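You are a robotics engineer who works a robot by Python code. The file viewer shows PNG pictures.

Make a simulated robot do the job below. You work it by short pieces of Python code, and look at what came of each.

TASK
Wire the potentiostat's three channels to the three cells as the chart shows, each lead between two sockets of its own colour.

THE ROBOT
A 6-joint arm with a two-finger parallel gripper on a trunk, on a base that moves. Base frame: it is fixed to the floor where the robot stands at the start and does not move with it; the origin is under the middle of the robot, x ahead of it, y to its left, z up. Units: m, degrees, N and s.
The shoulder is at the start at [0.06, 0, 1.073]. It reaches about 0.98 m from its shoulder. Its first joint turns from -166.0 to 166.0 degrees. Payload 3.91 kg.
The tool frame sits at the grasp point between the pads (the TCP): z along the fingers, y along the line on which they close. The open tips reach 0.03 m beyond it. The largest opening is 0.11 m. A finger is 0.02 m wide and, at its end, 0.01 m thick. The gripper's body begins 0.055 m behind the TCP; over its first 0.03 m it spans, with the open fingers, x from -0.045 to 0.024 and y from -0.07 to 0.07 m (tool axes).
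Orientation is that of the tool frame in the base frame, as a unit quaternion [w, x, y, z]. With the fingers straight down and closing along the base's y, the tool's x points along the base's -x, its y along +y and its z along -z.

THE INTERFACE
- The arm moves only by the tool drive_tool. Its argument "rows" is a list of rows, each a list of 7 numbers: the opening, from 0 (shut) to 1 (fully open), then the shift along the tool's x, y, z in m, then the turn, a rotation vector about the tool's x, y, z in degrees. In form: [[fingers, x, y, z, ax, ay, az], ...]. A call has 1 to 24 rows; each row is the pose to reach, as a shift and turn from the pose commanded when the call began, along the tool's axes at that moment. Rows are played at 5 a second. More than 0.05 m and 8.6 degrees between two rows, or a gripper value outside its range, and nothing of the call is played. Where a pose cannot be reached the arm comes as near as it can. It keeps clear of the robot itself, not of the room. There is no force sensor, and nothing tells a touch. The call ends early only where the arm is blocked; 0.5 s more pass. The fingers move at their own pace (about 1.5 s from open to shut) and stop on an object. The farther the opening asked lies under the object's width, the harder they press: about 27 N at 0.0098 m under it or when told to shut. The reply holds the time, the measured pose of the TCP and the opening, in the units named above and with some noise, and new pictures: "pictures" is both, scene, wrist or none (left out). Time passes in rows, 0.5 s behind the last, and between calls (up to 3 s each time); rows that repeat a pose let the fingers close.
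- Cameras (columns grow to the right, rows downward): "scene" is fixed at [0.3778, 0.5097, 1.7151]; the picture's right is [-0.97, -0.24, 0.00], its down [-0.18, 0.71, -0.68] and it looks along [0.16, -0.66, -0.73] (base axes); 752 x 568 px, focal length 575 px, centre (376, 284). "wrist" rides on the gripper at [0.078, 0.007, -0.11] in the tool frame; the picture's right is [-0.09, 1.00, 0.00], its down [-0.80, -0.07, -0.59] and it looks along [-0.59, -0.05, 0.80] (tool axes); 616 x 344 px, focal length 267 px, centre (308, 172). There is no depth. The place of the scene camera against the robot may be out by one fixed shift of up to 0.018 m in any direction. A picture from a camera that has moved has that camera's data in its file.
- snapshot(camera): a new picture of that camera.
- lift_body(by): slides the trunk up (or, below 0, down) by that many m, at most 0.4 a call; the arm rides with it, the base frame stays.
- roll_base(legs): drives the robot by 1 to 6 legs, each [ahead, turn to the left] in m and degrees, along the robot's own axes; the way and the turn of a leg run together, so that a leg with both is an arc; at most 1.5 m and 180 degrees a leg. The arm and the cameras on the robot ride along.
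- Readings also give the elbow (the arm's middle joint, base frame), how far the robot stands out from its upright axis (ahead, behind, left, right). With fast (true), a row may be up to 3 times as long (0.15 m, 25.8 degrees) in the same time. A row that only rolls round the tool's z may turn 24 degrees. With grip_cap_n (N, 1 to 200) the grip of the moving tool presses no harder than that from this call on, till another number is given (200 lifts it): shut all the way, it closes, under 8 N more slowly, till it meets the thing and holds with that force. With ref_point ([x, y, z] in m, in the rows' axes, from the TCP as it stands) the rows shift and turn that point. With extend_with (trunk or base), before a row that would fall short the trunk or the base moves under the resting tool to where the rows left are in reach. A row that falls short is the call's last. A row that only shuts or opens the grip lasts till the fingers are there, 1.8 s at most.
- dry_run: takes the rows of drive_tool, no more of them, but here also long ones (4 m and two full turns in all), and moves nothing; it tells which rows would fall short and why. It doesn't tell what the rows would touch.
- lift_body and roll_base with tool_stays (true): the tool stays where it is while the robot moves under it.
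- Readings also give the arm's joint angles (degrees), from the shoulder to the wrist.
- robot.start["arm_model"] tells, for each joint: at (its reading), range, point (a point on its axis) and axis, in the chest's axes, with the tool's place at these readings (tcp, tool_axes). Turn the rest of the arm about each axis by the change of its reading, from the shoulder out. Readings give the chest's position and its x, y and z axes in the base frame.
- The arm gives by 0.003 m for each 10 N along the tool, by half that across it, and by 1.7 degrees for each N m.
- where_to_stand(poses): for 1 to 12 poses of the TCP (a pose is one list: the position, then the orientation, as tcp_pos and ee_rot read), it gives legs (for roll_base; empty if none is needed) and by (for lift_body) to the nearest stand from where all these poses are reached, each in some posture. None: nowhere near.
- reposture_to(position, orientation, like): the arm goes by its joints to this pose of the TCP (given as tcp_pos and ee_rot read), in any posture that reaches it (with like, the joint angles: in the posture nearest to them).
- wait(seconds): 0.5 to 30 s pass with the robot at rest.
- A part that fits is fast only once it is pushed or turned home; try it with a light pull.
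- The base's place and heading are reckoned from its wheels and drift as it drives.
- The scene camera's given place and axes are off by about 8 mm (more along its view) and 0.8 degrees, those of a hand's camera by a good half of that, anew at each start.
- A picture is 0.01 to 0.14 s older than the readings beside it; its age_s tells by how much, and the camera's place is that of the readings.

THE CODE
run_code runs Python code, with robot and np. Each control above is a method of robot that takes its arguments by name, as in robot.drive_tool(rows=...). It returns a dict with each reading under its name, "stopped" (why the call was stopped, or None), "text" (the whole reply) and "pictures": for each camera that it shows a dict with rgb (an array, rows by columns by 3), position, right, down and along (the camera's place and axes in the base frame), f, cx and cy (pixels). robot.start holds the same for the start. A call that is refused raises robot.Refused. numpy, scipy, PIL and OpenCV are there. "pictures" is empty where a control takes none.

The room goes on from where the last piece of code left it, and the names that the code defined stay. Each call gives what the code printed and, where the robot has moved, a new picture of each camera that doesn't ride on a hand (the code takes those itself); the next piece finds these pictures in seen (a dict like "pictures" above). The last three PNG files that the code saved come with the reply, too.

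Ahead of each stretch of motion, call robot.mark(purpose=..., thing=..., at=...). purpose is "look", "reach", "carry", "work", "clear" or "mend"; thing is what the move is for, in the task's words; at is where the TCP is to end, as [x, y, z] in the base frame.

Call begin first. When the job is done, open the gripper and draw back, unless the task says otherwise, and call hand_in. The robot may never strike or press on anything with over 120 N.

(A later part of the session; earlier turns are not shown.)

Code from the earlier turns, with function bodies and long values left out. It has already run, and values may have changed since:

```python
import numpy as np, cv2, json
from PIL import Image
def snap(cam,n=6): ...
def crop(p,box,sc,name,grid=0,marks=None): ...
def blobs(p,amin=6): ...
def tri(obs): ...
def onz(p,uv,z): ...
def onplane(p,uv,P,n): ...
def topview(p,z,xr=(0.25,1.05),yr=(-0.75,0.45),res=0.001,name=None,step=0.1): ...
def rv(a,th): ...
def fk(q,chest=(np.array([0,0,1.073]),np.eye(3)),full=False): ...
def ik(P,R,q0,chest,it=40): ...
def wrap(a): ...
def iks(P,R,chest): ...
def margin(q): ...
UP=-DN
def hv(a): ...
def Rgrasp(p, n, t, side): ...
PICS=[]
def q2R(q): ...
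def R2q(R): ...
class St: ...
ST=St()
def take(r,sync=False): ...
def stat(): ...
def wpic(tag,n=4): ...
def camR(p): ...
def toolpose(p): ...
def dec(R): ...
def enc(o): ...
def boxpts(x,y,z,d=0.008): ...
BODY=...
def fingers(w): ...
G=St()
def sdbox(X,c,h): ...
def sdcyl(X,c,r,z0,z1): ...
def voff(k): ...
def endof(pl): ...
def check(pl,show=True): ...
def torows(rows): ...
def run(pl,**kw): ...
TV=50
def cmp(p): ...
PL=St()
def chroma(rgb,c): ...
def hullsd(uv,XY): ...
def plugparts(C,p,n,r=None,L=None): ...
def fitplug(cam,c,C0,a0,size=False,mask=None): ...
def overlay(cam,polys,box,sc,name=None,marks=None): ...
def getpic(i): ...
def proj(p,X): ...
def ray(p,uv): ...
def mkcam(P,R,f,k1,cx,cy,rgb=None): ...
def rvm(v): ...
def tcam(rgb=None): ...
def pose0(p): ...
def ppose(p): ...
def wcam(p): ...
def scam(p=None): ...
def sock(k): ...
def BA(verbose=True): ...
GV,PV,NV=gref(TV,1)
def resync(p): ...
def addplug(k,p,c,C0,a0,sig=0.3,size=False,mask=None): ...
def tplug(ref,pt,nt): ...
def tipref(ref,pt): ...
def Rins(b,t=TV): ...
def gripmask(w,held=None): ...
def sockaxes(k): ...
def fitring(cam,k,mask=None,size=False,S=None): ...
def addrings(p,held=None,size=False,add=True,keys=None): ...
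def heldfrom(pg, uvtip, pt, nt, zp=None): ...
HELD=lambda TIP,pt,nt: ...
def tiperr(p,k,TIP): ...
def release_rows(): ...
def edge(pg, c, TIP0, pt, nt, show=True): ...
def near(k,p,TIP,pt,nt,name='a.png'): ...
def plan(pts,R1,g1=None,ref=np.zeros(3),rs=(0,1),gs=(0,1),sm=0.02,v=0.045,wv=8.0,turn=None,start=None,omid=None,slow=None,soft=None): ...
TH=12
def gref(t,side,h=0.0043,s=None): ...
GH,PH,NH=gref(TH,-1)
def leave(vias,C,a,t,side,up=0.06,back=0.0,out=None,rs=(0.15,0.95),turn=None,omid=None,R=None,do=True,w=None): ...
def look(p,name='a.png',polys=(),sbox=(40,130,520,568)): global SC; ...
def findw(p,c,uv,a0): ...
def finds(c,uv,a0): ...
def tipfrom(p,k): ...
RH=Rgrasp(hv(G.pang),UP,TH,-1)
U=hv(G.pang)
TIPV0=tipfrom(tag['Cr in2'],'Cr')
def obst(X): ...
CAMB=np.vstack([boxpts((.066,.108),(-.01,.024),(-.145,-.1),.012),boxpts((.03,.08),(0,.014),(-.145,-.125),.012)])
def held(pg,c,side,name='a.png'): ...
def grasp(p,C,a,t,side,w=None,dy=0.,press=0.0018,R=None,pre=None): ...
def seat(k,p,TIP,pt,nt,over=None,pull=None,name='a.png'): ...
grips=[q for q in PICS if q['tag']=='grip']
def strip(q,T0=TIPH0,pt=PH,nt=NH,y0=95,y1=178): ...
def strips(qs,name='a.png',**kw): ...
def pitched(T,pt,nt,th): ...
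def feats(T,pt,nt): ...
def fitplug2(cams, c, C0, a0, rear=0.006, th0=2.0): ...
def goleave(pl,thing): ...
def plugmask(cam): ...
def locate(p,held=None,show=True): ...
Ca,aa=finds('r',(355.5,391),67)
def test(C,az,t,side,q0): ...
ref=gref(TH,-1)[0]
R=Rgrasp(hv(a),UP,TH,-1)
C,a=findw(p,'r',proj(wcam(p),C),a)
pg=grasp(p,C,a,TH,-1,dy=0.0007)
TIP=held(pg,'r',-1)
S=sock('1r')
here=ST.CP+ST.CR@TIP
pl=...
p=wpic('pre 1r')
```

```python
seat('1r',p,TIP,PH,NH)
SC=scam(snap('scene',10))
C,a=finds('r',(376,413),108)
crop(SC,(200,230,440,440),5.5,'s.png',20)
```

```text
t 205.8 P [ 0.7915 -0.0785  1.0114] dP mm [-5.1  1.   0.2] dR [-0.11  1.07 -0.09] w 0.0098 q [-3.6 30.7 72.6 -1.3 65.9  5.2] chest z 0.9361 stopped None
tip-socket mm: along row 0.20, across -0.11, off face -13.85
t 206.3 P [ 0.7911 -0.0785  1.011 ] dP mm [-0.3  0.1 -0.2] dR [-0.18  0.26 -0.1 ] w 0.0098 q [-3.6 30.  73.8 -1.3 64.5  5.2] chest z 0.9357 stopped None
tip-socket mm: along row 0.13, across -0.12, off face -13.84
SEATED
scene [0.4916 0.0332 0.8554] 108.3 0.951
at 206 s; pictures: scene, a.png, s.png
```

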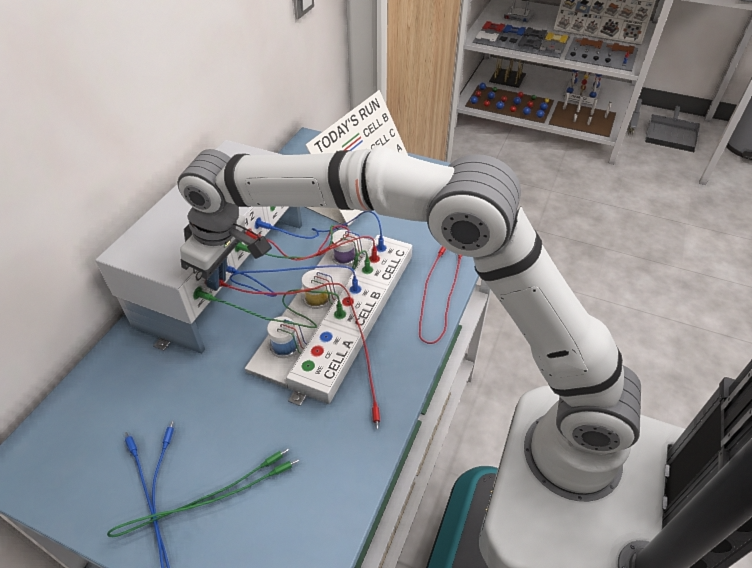

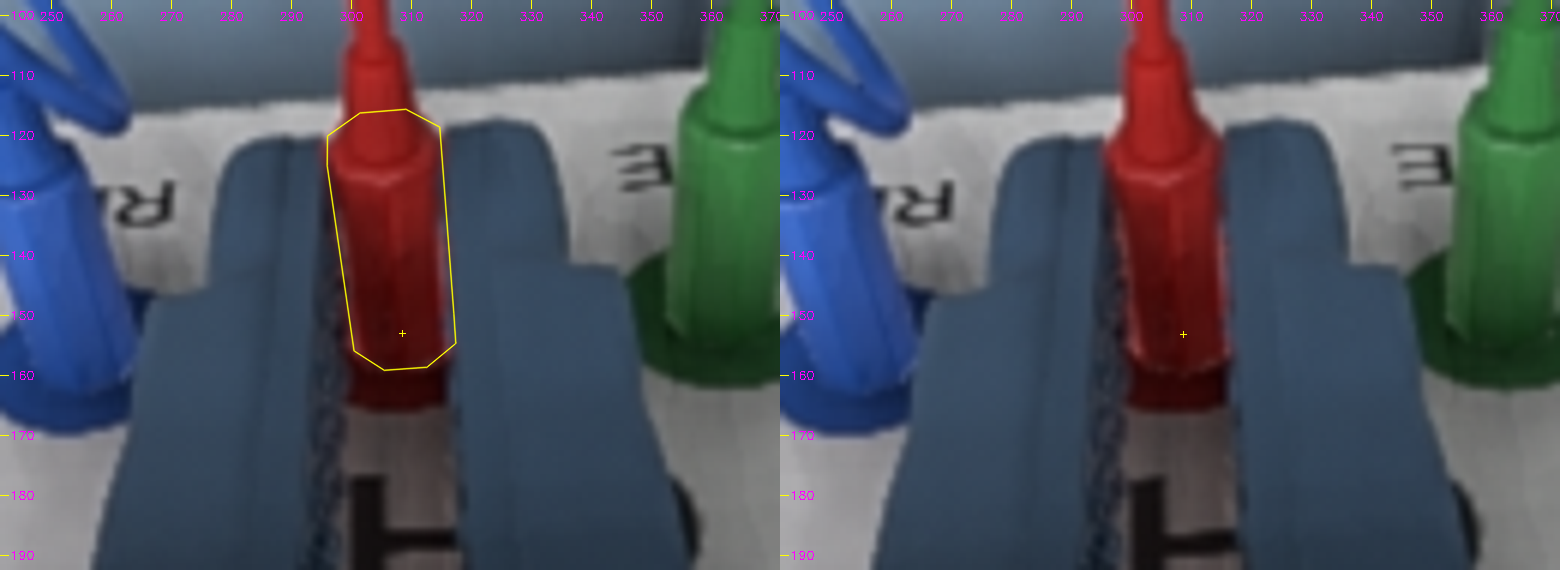

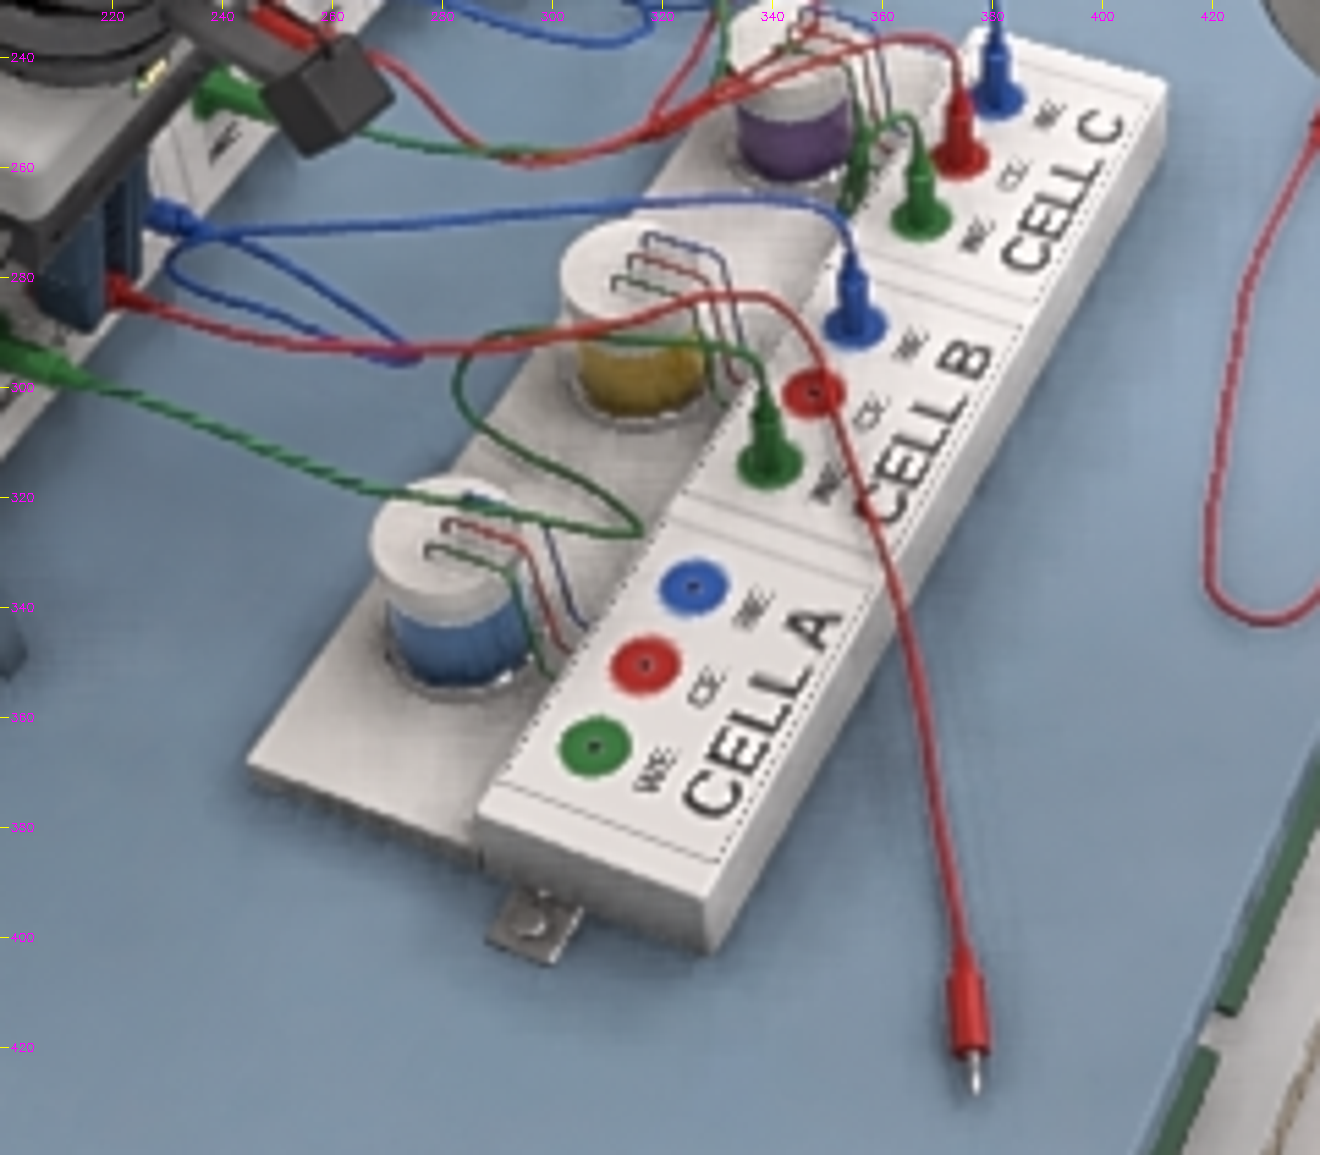

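```python
print(len(BODY),BODY.min(0),BODY.max(0),len(CAMB),CAMB.min(0),CAMB.max(0))
for z in np.unique(np.round(BODY[:,2],3)):
    b=BODY[np.abs(BODY[:,2]-z)<6e-4];print(z,len(b),b[:,0].min(),b[:,0].max(),b[:,1].min(),b[:,1].max(), b[b[:,0]<-0.03][:,1].max() if (b[:,0]<-0.03).any() else None)
test(C,a,50,1,[20,10,135,60,70,30]);test(C,a,46,1,[20,10,135,60,70,30])
# gripper as seen in the scene picture now
R=ST.CR;P=ST.CP
crop(SC,(160,190,300,310),9,'a.png',20,proj(SC,P+BODY@R.T))
```

```text
762 [-0.046 -0.055 -0.25 ] [ 0.042  0.055 -0.053] 154 [ 0.03  -0.01  -0.145] [ 0.108  0.024 -0.1  ]
-0.25 16 -0.04192838058337963 0.042 -0.04183891357110531 0.04198209132774322 0.028369453583148328
-0.24 20 -0.04 0.04 -0.055 0.055 0.055
-0.23 16 -0.04192838058337963 0.042 -0.04183891357110531 0.04198209132774322 0.028369453583148328
-0.217 20 -0.04 0.04 -0.055 0.055 0.055
-0.21 16 -0.04192838058337963 0.042 -0.04183891357110531 0.04198209132774322 0.028369453583148328
-0.193 20 -0.04 0.04 -0.055 0.055 0.055
-0.19 16 -0.04192838058337963 0.042 -0.04183891357110531 0.04198209132774322 0.028369453583148328
-0.17 36 -0.04192838058337963 0.042 -0.055 0.055 0.055
-0.15 16 -0.04192838058337963 0.042 -0.04183891357110531 0.04198209132774322 0.028369453583148328
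-0.13 16 -0.04192838058337963 0.042 -0.04183891357110531 0.04198209132774322 0.028369453583148328
-0.125 75 -0.046 0.025 -0.053 0.053 0.02
-0.115 60 -0.025 0.025 -0.053 0.053 None
-0.114 15 -0.046 -0.024 -0.02 0.02 0.02
-0.104 60 -0.025 0.025 -0.053 0.053 None
-0.103 15 -0.046 -0.024 -0.02 0.02 0.02
-0.094 60 -0.025 0.025 -0.053 0.053 None
-0.092 15 -0.046 -0.024 -0.02 0.02 0.02
-0.084 60 -0.025 0.025 -0.053 0.053 None
-0.081 15 -0.046 -0.024 -0.02 0.02 0.02
-0.074 60 -0.025 0.025 -0.053 0.053 None
-0.07 15 -0.046 -0.024 -0.02 0.02 0.02
-0.063 60 -0.025 0.025 -0.053 0.053 None
-0.053 60 -0.025 0.025 -0.053 0.053 None
[0.492 0.033 0.855] 108.30194615463238 50 1 [  8  21 126  41  73  28] m 21 e 0.0000 {'b:panel': 7}
[0.492 0.033 0.855] 108.30194615463238 46 1 [  7  19 127  39  70  30] m 20 e 0.0000 {'b:panel': 13}
at 206 s; pictures: a.png
```

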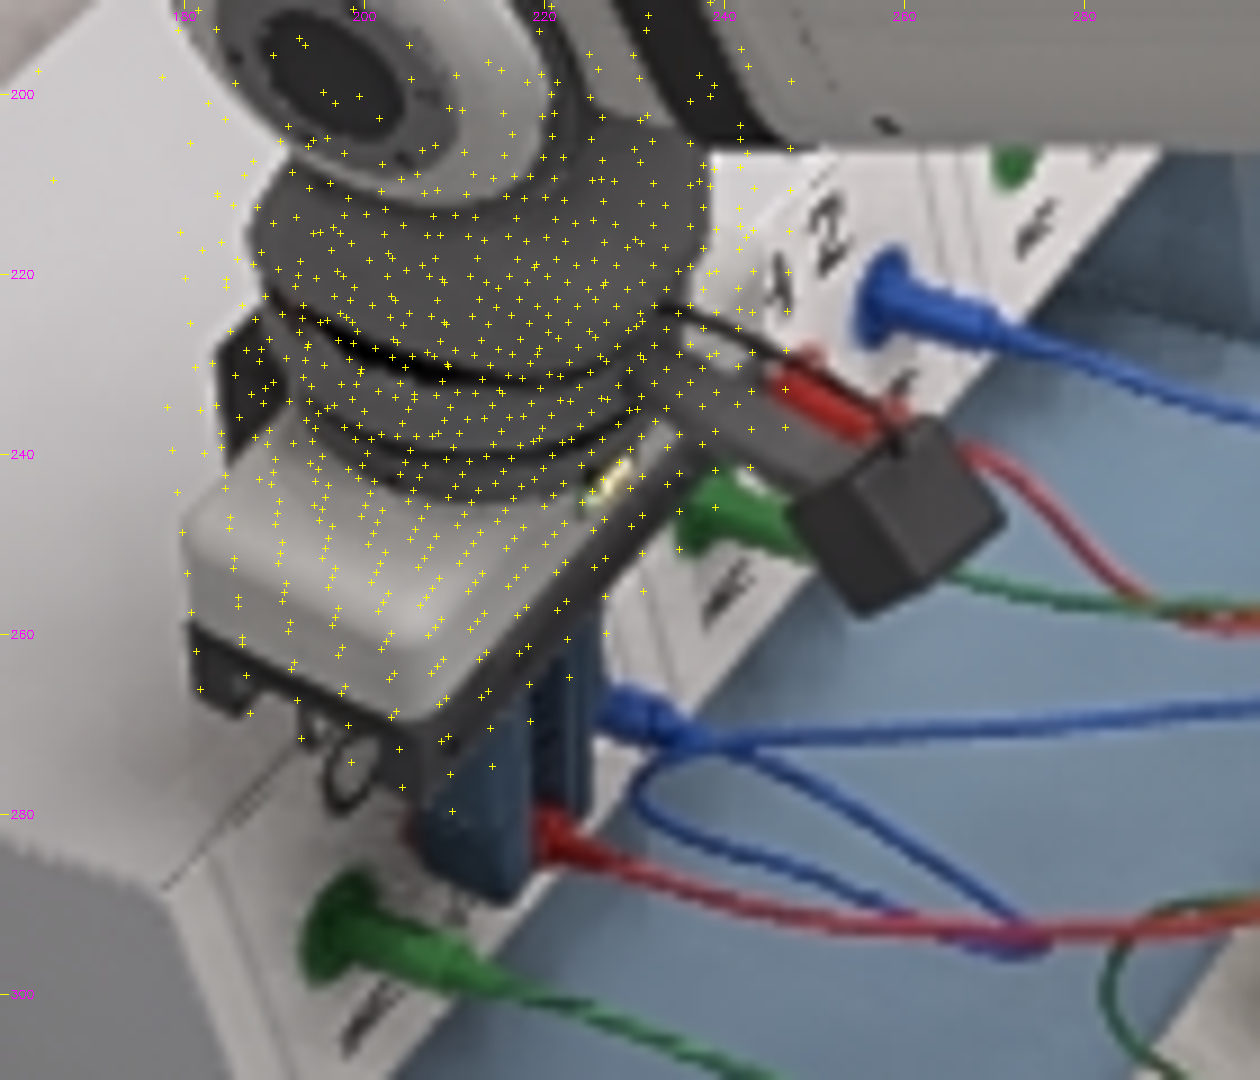

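```python
pl=leave([np.array([0.60,0.0,1.03]),C+UP*0.10+hv(a)*0.01],C,a,TV,1,up=0.04,back=0.0,out=UP*0.05-U*0.02,w=0.026,rs=(0.12,0.92))
for r in pl['rows']: print(np.round(r[0],3),end=' ')
assert pl['m']>3
p=goleave(pl,'red lead second plug')
C,a=findw(p,'r',proj(wcam(p),C),a)
look(p,'a.png',plugparts(C,hv(a),UP)[:1])
out=fitplug2([(wcam(p),gripmask(p['w'])),(SC,None)],'r',C,a)
```

```text
rows 15 turn 0 margin 23 err 0.0000 min|j6| 66 dq [1, 5, 5, 4, 2, 4] qend [8, 16, 124, 40, 78, 32] close: {'f:pot': 13, 'f:plugs': 8}
[ 0.785 -0.077  1.028] [ 0.769 -0.073  1.053] [ 0.735 -0.061  1.061] [ 0.705 -0.049  1.061] [ 0.679 -0.039  1.06 ] [ 0.655 -0.031  1.06 ] [ 0.632 -0.022  1.059] [ 0.609 -0.014  1.057] [ 0.588 -0.007  1.049] [ 0.568 -0.     1.035] [0.547 0.007 1.019] [0.524 0.014 1.001] [0.502 0.021 0.978] [0.497 0.018 0.939] [0.498 0.014 0.918] t 208.1 P [ 0.7357 -0.0595  1.0608] dP mm [ 0.7  1.2 -0.1] dR [ 0.13 -0.18  0.1 ] w 0.0259 q [-3.4 21.1 79.7  3.1 69.7  8.5] chest z 0.9357 stopped None
t 211.0 P [0.4955 0.0156 0.9182] dP mm [-2.4  1.2  0.5] dR [ 0.15  0.04 -0.25] w 0.0259 q [  8.2  15.6 124.8  40.   77.9  32.1] chest z 0.9357 stopped None
wrist [0.4898 0.0347 0.8554] 108.5 0.961
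stereo [490.4  33.2 108.5   9.5  -0.8  -0.2]
at 211 s; pictures: scene, a.png, s.png
```

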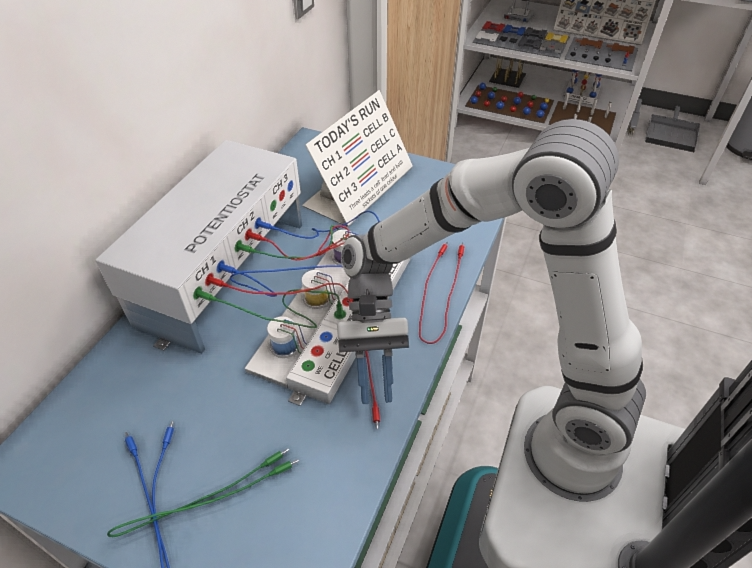

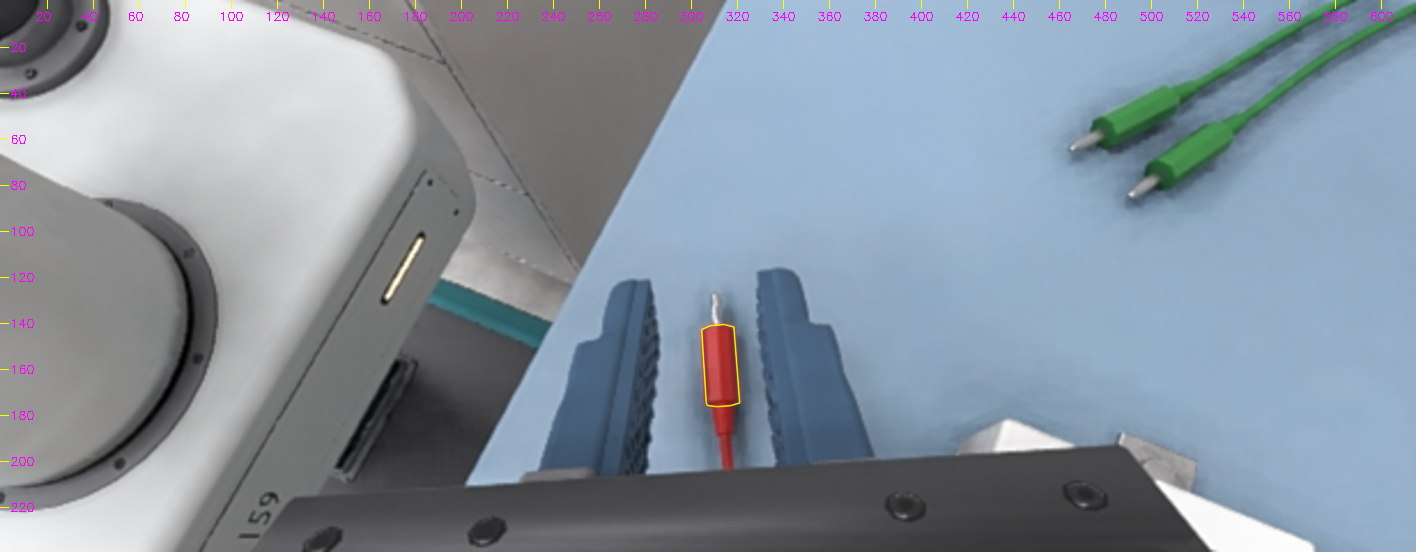

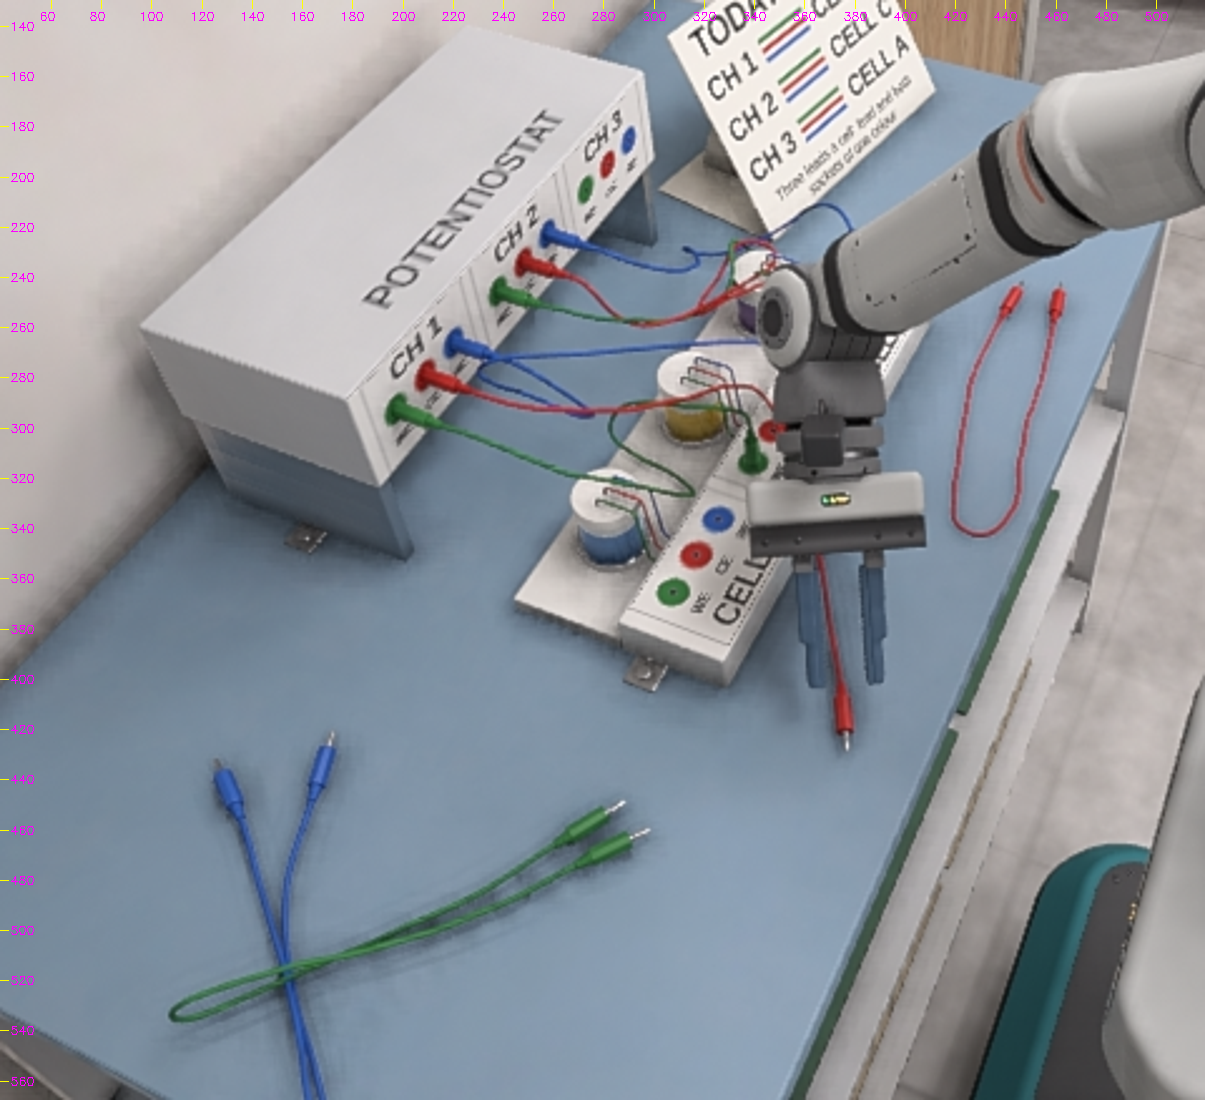

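```python
C,a=out[0],out[1]
pg=grasp(p,C,a,TV,1)
TIP=held(pg,'r',1)
strips([PICS[4],grips[0],pg],'b.png',T0=TIPV0,pt=PV,nt=NV,y0=95,y1=185)
```

```text
rows 1 turn 0 margin 22 err 0.0000 min|j6| 75 dq [0, 3, 0, 0, 2, 2] qend [8, 19, 125, 40, 75, 30] close: {'f:table': 19, 'b:panel': 22}
rows 3 turn 0 margin 22 err 0.0000 min|j6| 73 dq [0, 1, 0, 0, 1, 1] qend [8, 21, 125, 41, 73, 28] close: {'f:table': -1, 'f:panel': 24, 'b:panel': 5}
t 212.7 P [0.5004 0.0138 0.878 ] dP mm [0.3 0.9 2.4] dR [ 0.19  0.03 -0.04] w 0.0096 q [  8.1  21.  125.4  40.7  73.4  28. ] chest z 0.9357 stopped None
corner height over table mm 0.4
axial shift mm 3.8 w 0.0096
at 213 s; pictures: scene, a.png, b.png
```

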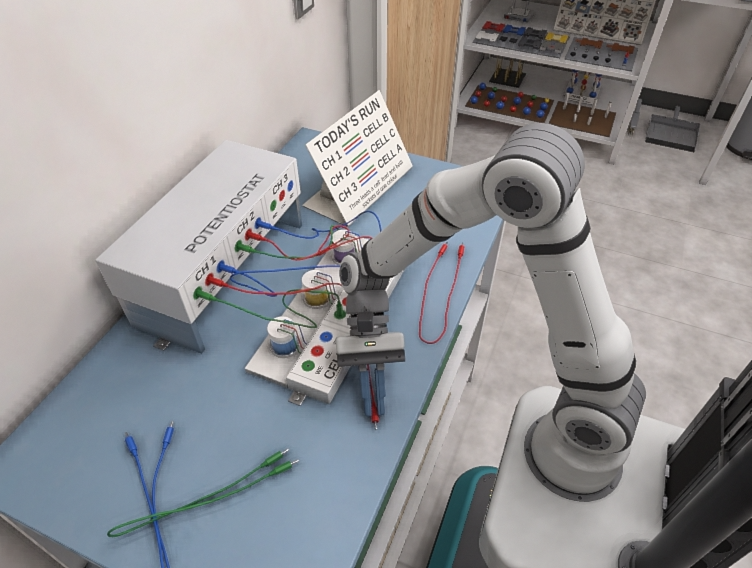

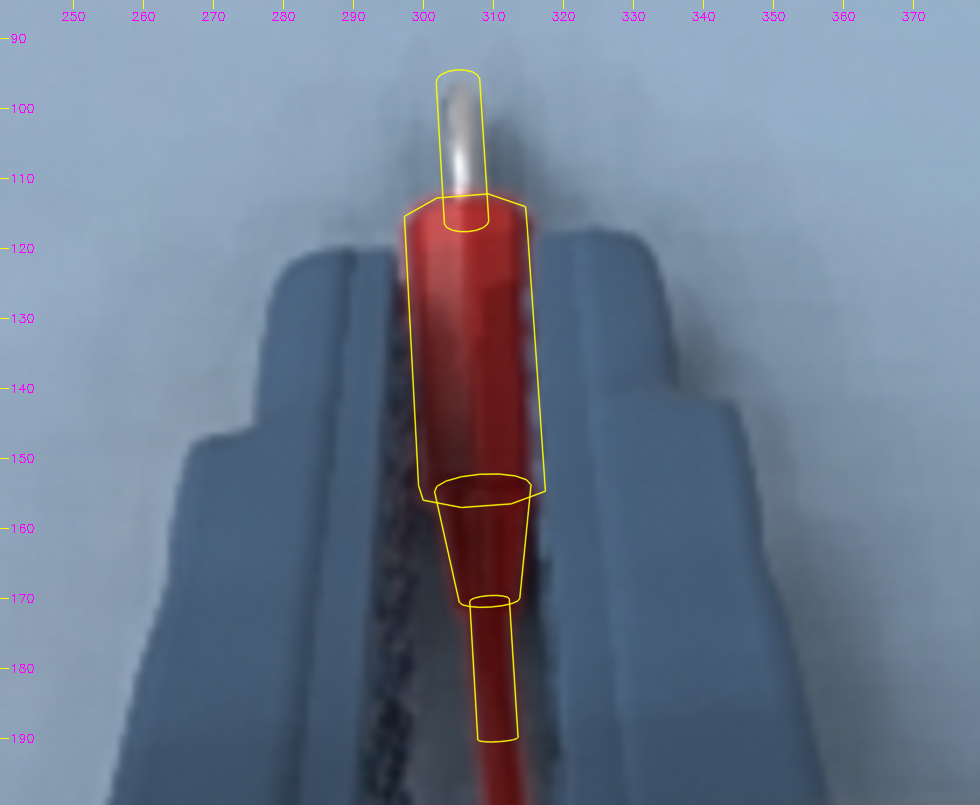

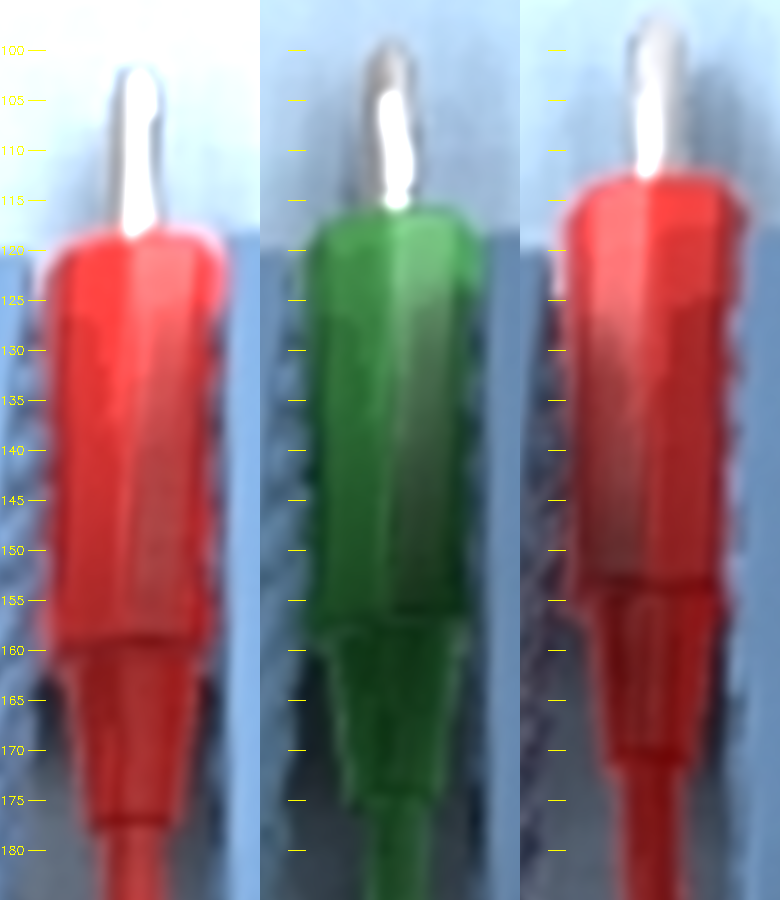

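```python
TIP,pt,nt=pitched(TIP-PV*0.00026,PV,NV,1.5)
S=sock('Br');here=ST.CP+ST.CR@TIP;print(S,here)
for db in (5,8,12):
    pl=plan([here+UP*0.07,np.array([0.57,-0.03,1.06]),np.array([0.67,-0.13,1.12]),S+UP*0.14+hv(G.ang)*0.025,S+UP*0.05,S+UP*0.005],Rins(G.ang+db,TV+1.5),ref=TIP,rs=(0.06,0.75),sm=0.02,slow=0.008,soft=0.015);print(db,end=' ');check(pl)
```

```text
[ 0.5938 -0.1704  0.8851] [0.4843 0.06   0.8531]
5 rows 21 turn 0 margin 12 err 0.0000 min|j6| 15 dq [2, 5, 10, 11, 10, 12] qend [17, 0, 135, 58, 15, -73] close: {'f:table': 18, 'f:plugs': 18, 'b:panel': 21}
8 rows 21 turn 0 margin 12 err 0.0000 min|j6| 18 dq [2, 5, 10, 11, 10, 12] qend [18, 0, 135, 60, 18, -79] close: {'f:table': 18, 'f:plugs': 18, 'b:panel': 22}
12 rows 21 turn 0 margin 13 err 0.0000 min|j6| 21 dq [2, 5, 10, 10, 10, 13] qend [20, 1, 134, 61, 21, -84] close: {'f:table': 18, 'f:plugs': 18, 'b:panel': 22}
at 213 s; pictures: none, as the robot has not moved
```

```python
pl=plan([here+UP*0.07,np.array([0.57,-0.03,1.06]),np.array([0.67,-0.13,1.12]),S+UP*0.14+hv(G.ang)*0.025,S+UP*0.05,S+UP*0.005],Rins(G.ang+8,TV+1.5),ref=TIP,rs=(0.06,0.75),sm=0.02,slow=0.008,soft=0.015);check(pl)
robot.mark(purpose='carry',thing='red lead second plug to CELL B CE socket',at=pl['rows'][-1][0].tolist())
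run(pl);p=wpic('pre Br');near('Br',p,TIP,pt,nt)
```

```text
rows 21 turn 0 margin 12 err 0.0000 min|j6| 18 dq [2, 5, 10, 11, 10, 12] qend [18, 0, 135, 60, 18, -79] close: {'f:table': 18, 'f:plugs': 18, 'b:panel': 22}
t 218.0 P [ 0.5743 -0.1679  0.9415] dP mm [1.7 1.7 1.2] dR [ 0.15  0.07 -0.36] w 0.0096 q [ 18.1   0.3 134.4  59.   17.7 -77.3] chest z 0.9357 stopped None
pre Br d [ 0.1 -0.6 -0.2  0.5 -0.1 -0.9] {'Ag': [-0.1, 0.1], 'Ar': [-0.0, 0.0], 'Ab': [-0.0, 0.0], 'Bg': [-0.1, -0.2], 'Br': [0.0, -0.0], 'Bb': [0.1, -0.1], 'Cg': [-0.0, -0.2], 'Cr': [-0.0, -0.1], 'Cb': [-0.1, -0.0]}
tip-socket mm: along row 1.00, across 1.38, off face 5.65
at 218 s; pictures: scene, a.png
```

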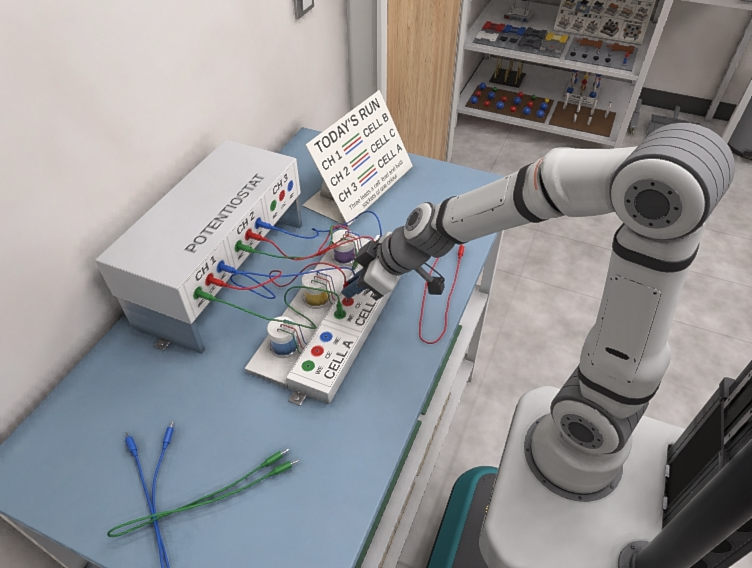

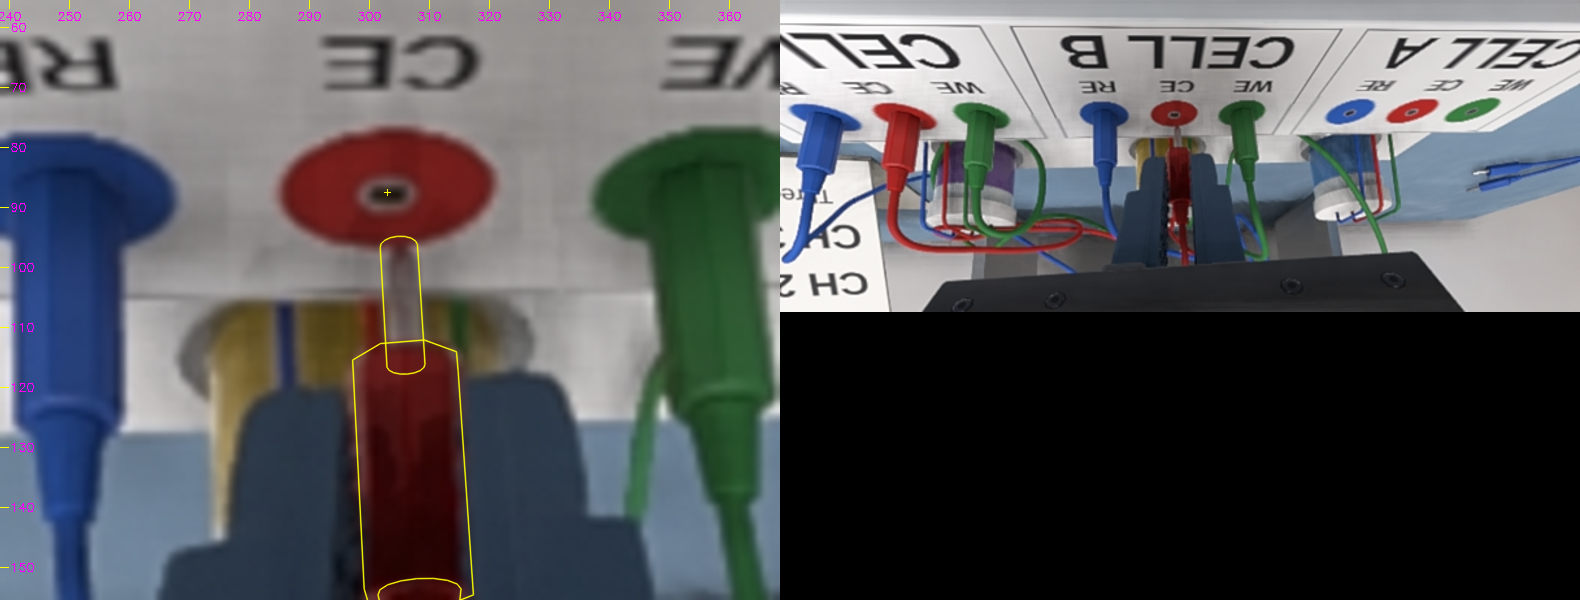

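```python
seat('Br',p,TIP,pt,nt)
SC=scam(snap('scene',10))
topview(SC,0.853,(0.35,1.02),(-0.5,0.45),0.0007,'s.png')
```

```text
t 220.2 P [ 0.5732 -0.1693  0.9241] dP mm [0.6 0.3 7.3] dR [-0.19 -0.54 -0.47] w 0.0096 q [ 18.3   2.2 136.3  72.   16.  -91.1] chest z 0.9351 stopped None
tip-socket mm: along row -0.05, across 0.16, off face -12.51
NOT SURE
at 220 s; pictures: scene, a.png, s.png
```

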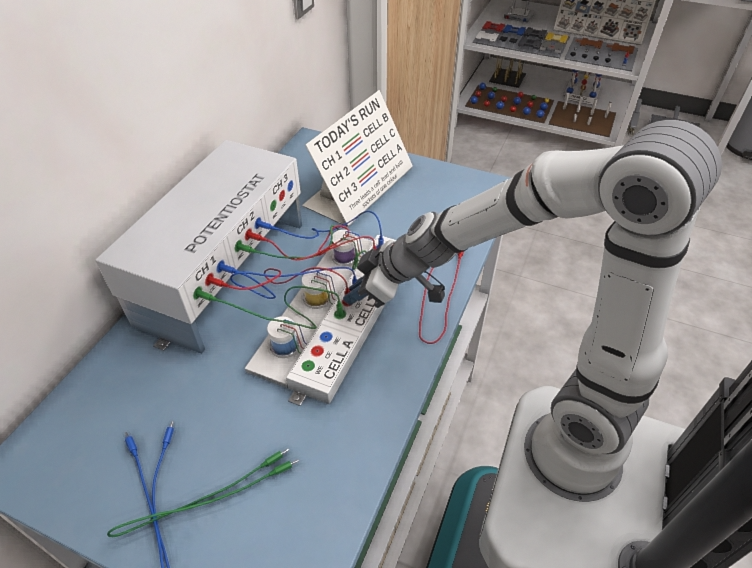

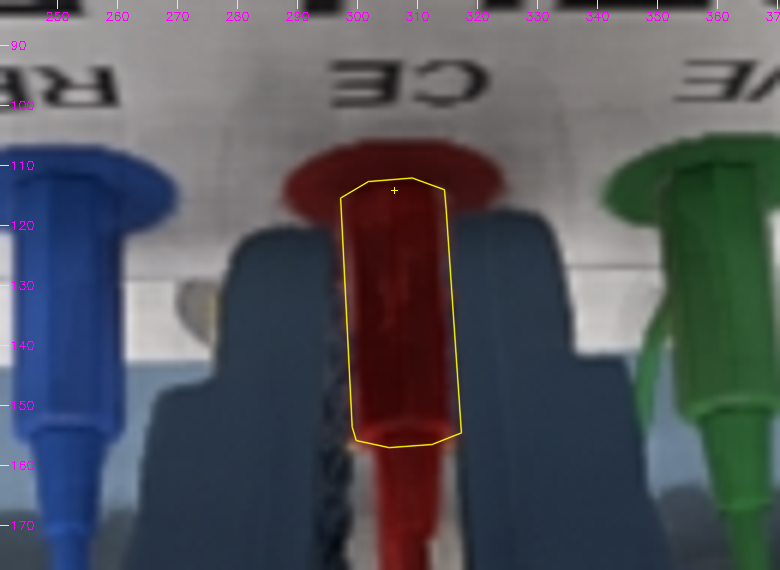

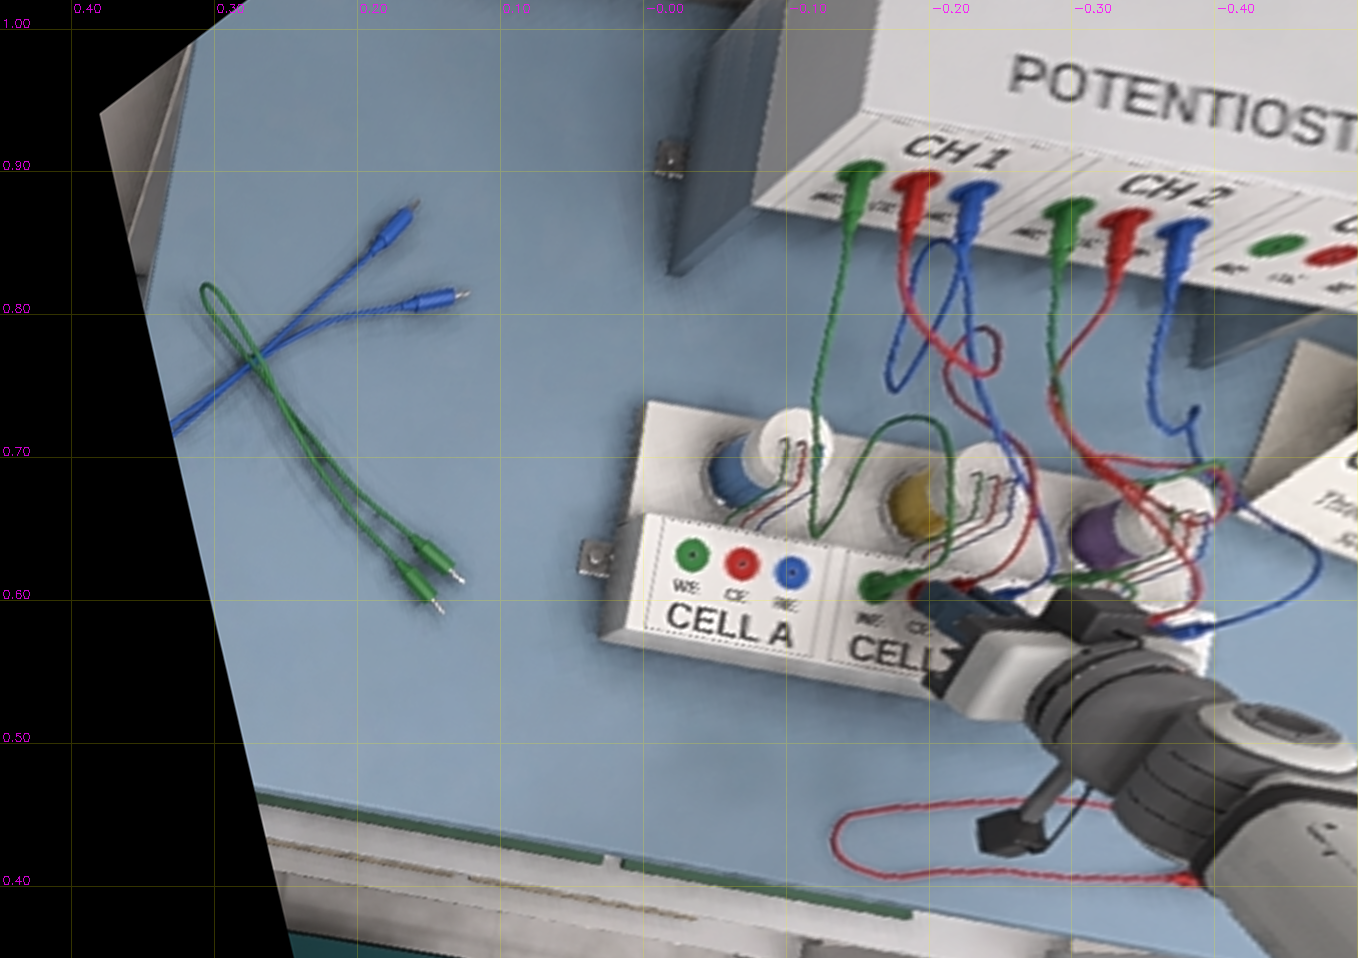

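```python
p1=wpic('Br short',10);locate(p1,HELD(TIP,pt,nt));d1=tiperr(p1,'Br',TIP)
P_,R_=ppose(p1);print('pin dir',R_@pt,'n',sockaxes('Br')[2],'cmd',ST.CR@pt,p1['w'])
cam=wcam(p1);polys=[]
for k in ('Bb','Br','Bg'):
    e1,e2,n=sockaxes(k);polys+=plugparts(sock(k)+n*PL.L/2,-n,e2)[:2]
g=dict(cam);g['rgb']=np.clip(255*(cam['rgb']/160)**0.7,0,255)
A=overlay(g,polys,(230,95,385,185),9,None);B=crop(g,(230,95,385,185),9,None)
Image.fromarray(np.vstack([B,A])).save('a.png')
strips([pg,p,p1],'b.png',T0=TIPV0,pt=PV,nt=NV,y0=95,y1=185)
```

```text
Br short d [-0.3 -0.2 -0.7  0.2 -0.  -0.5] {'Ag': [-0.2, 0.1], 'Ar': [-0.0, 0.0], 'Ab': [0.0, 0.0], 'Bg': [-0.1, -0.2], 'Bb': [0.2, -0.1], 'Cg': [0.0, -0.1], 'Cr': [-0.0, -0.1], 'Cb': [-0.1, 0.1]}
tip-socket mm: along row -0.05, across 0.16, off face -12.51
pin dir [ 0.0069 -0.0024 -1.    ] n [-0. -0.  1.] cmd [-0.  0. -1.] 0.0096
at 220 s; pictures: a.png, b.png
```

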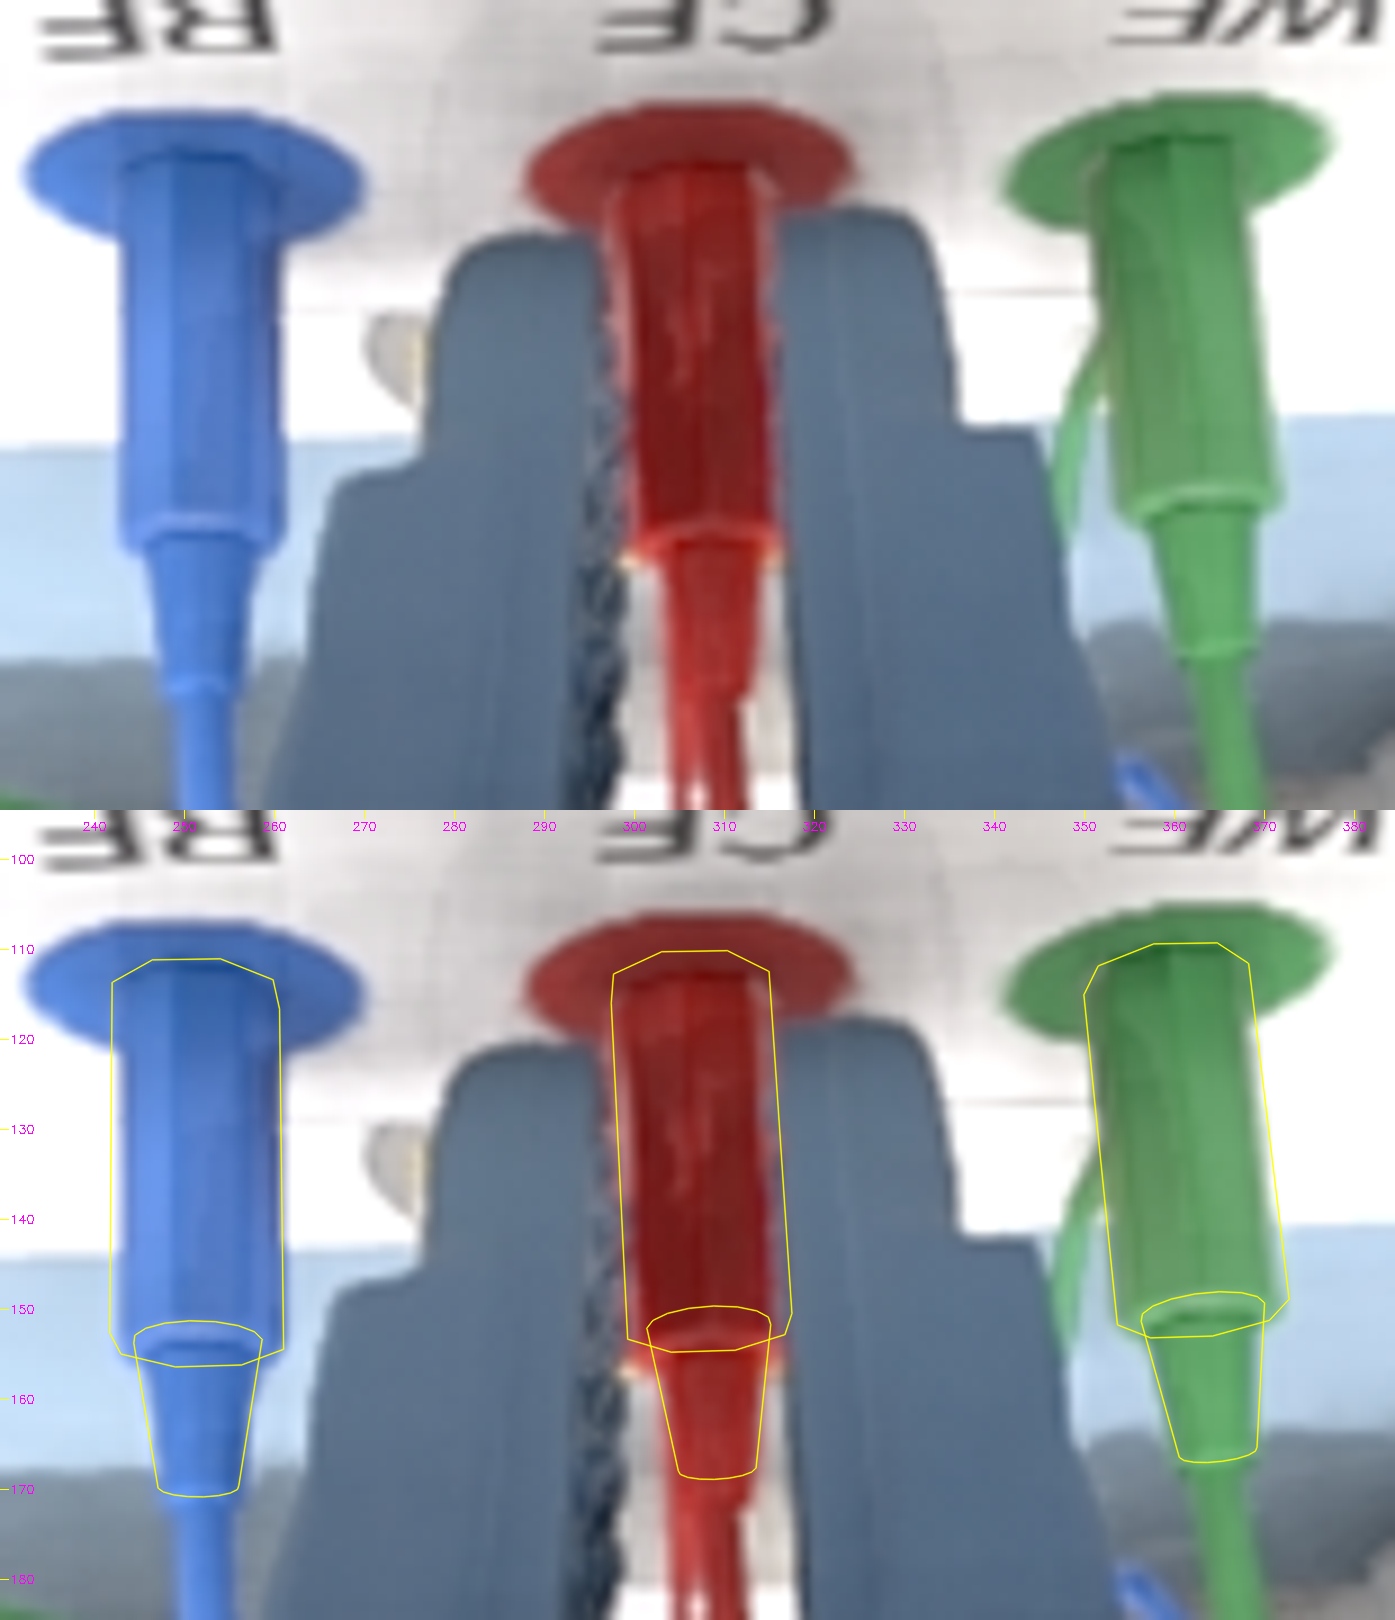

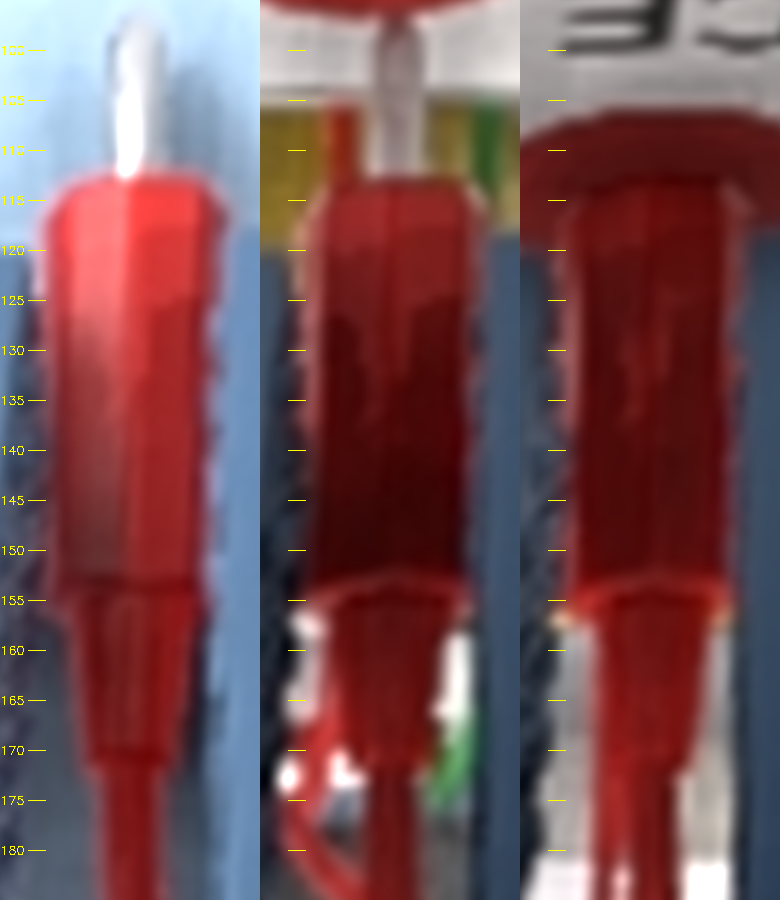

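```python
def press(k,TIP,pt,nt,more):
    n=sockaxes(k)[2];robot.mark(purpose='work',thing=ST.thing+' home in its socket',at=(ST.CP-n*0.0014).tolist())
    P0=ST.CP.copy();run([(P0-n*more*f,ST.CR.copy(),0.0) for f in (0.5,1)]);p1=wpic(k+' in');locate(p1,HELD(TIP,pt,nt),False);return p1,tiperr(p1,k,TIP)
def showseat(p1,ks,box,name='a.png'):
    cam=wcam(p1);polys=[]
    for k in ks:
        e1,e2,n=sockaxes(k);polys+=plugparts(sock(k)+n*PL.L/2,-n,e2)[:2]
    g=dict(cam);g['rgb']=np.clip(255*(cam['rgb']/160)**0.7,0,255)
    Image.fromarray(overlay(g,polys,box,8,None)).save(name)
p1,d1=press('Br',TIP,pt,nt,0.003);showseat(p1,('Bb','Br','Bg'),(230,95,385,185))
```

```text
t 220.9 P [ 0.5719 -0.1692  0.9208] dP mm [-0.7  0.4  7. ] dR [-0.24 -0.9  -0.36] w 0.0096 q [ 18.4   2.4 136.6  74.8  16.  -94. ] chest z 0.9352 stopped None
tip-socket mm: along row -0.06, across 0.13, off face -14.00
at 221 s; pictures: scene, a.png
```

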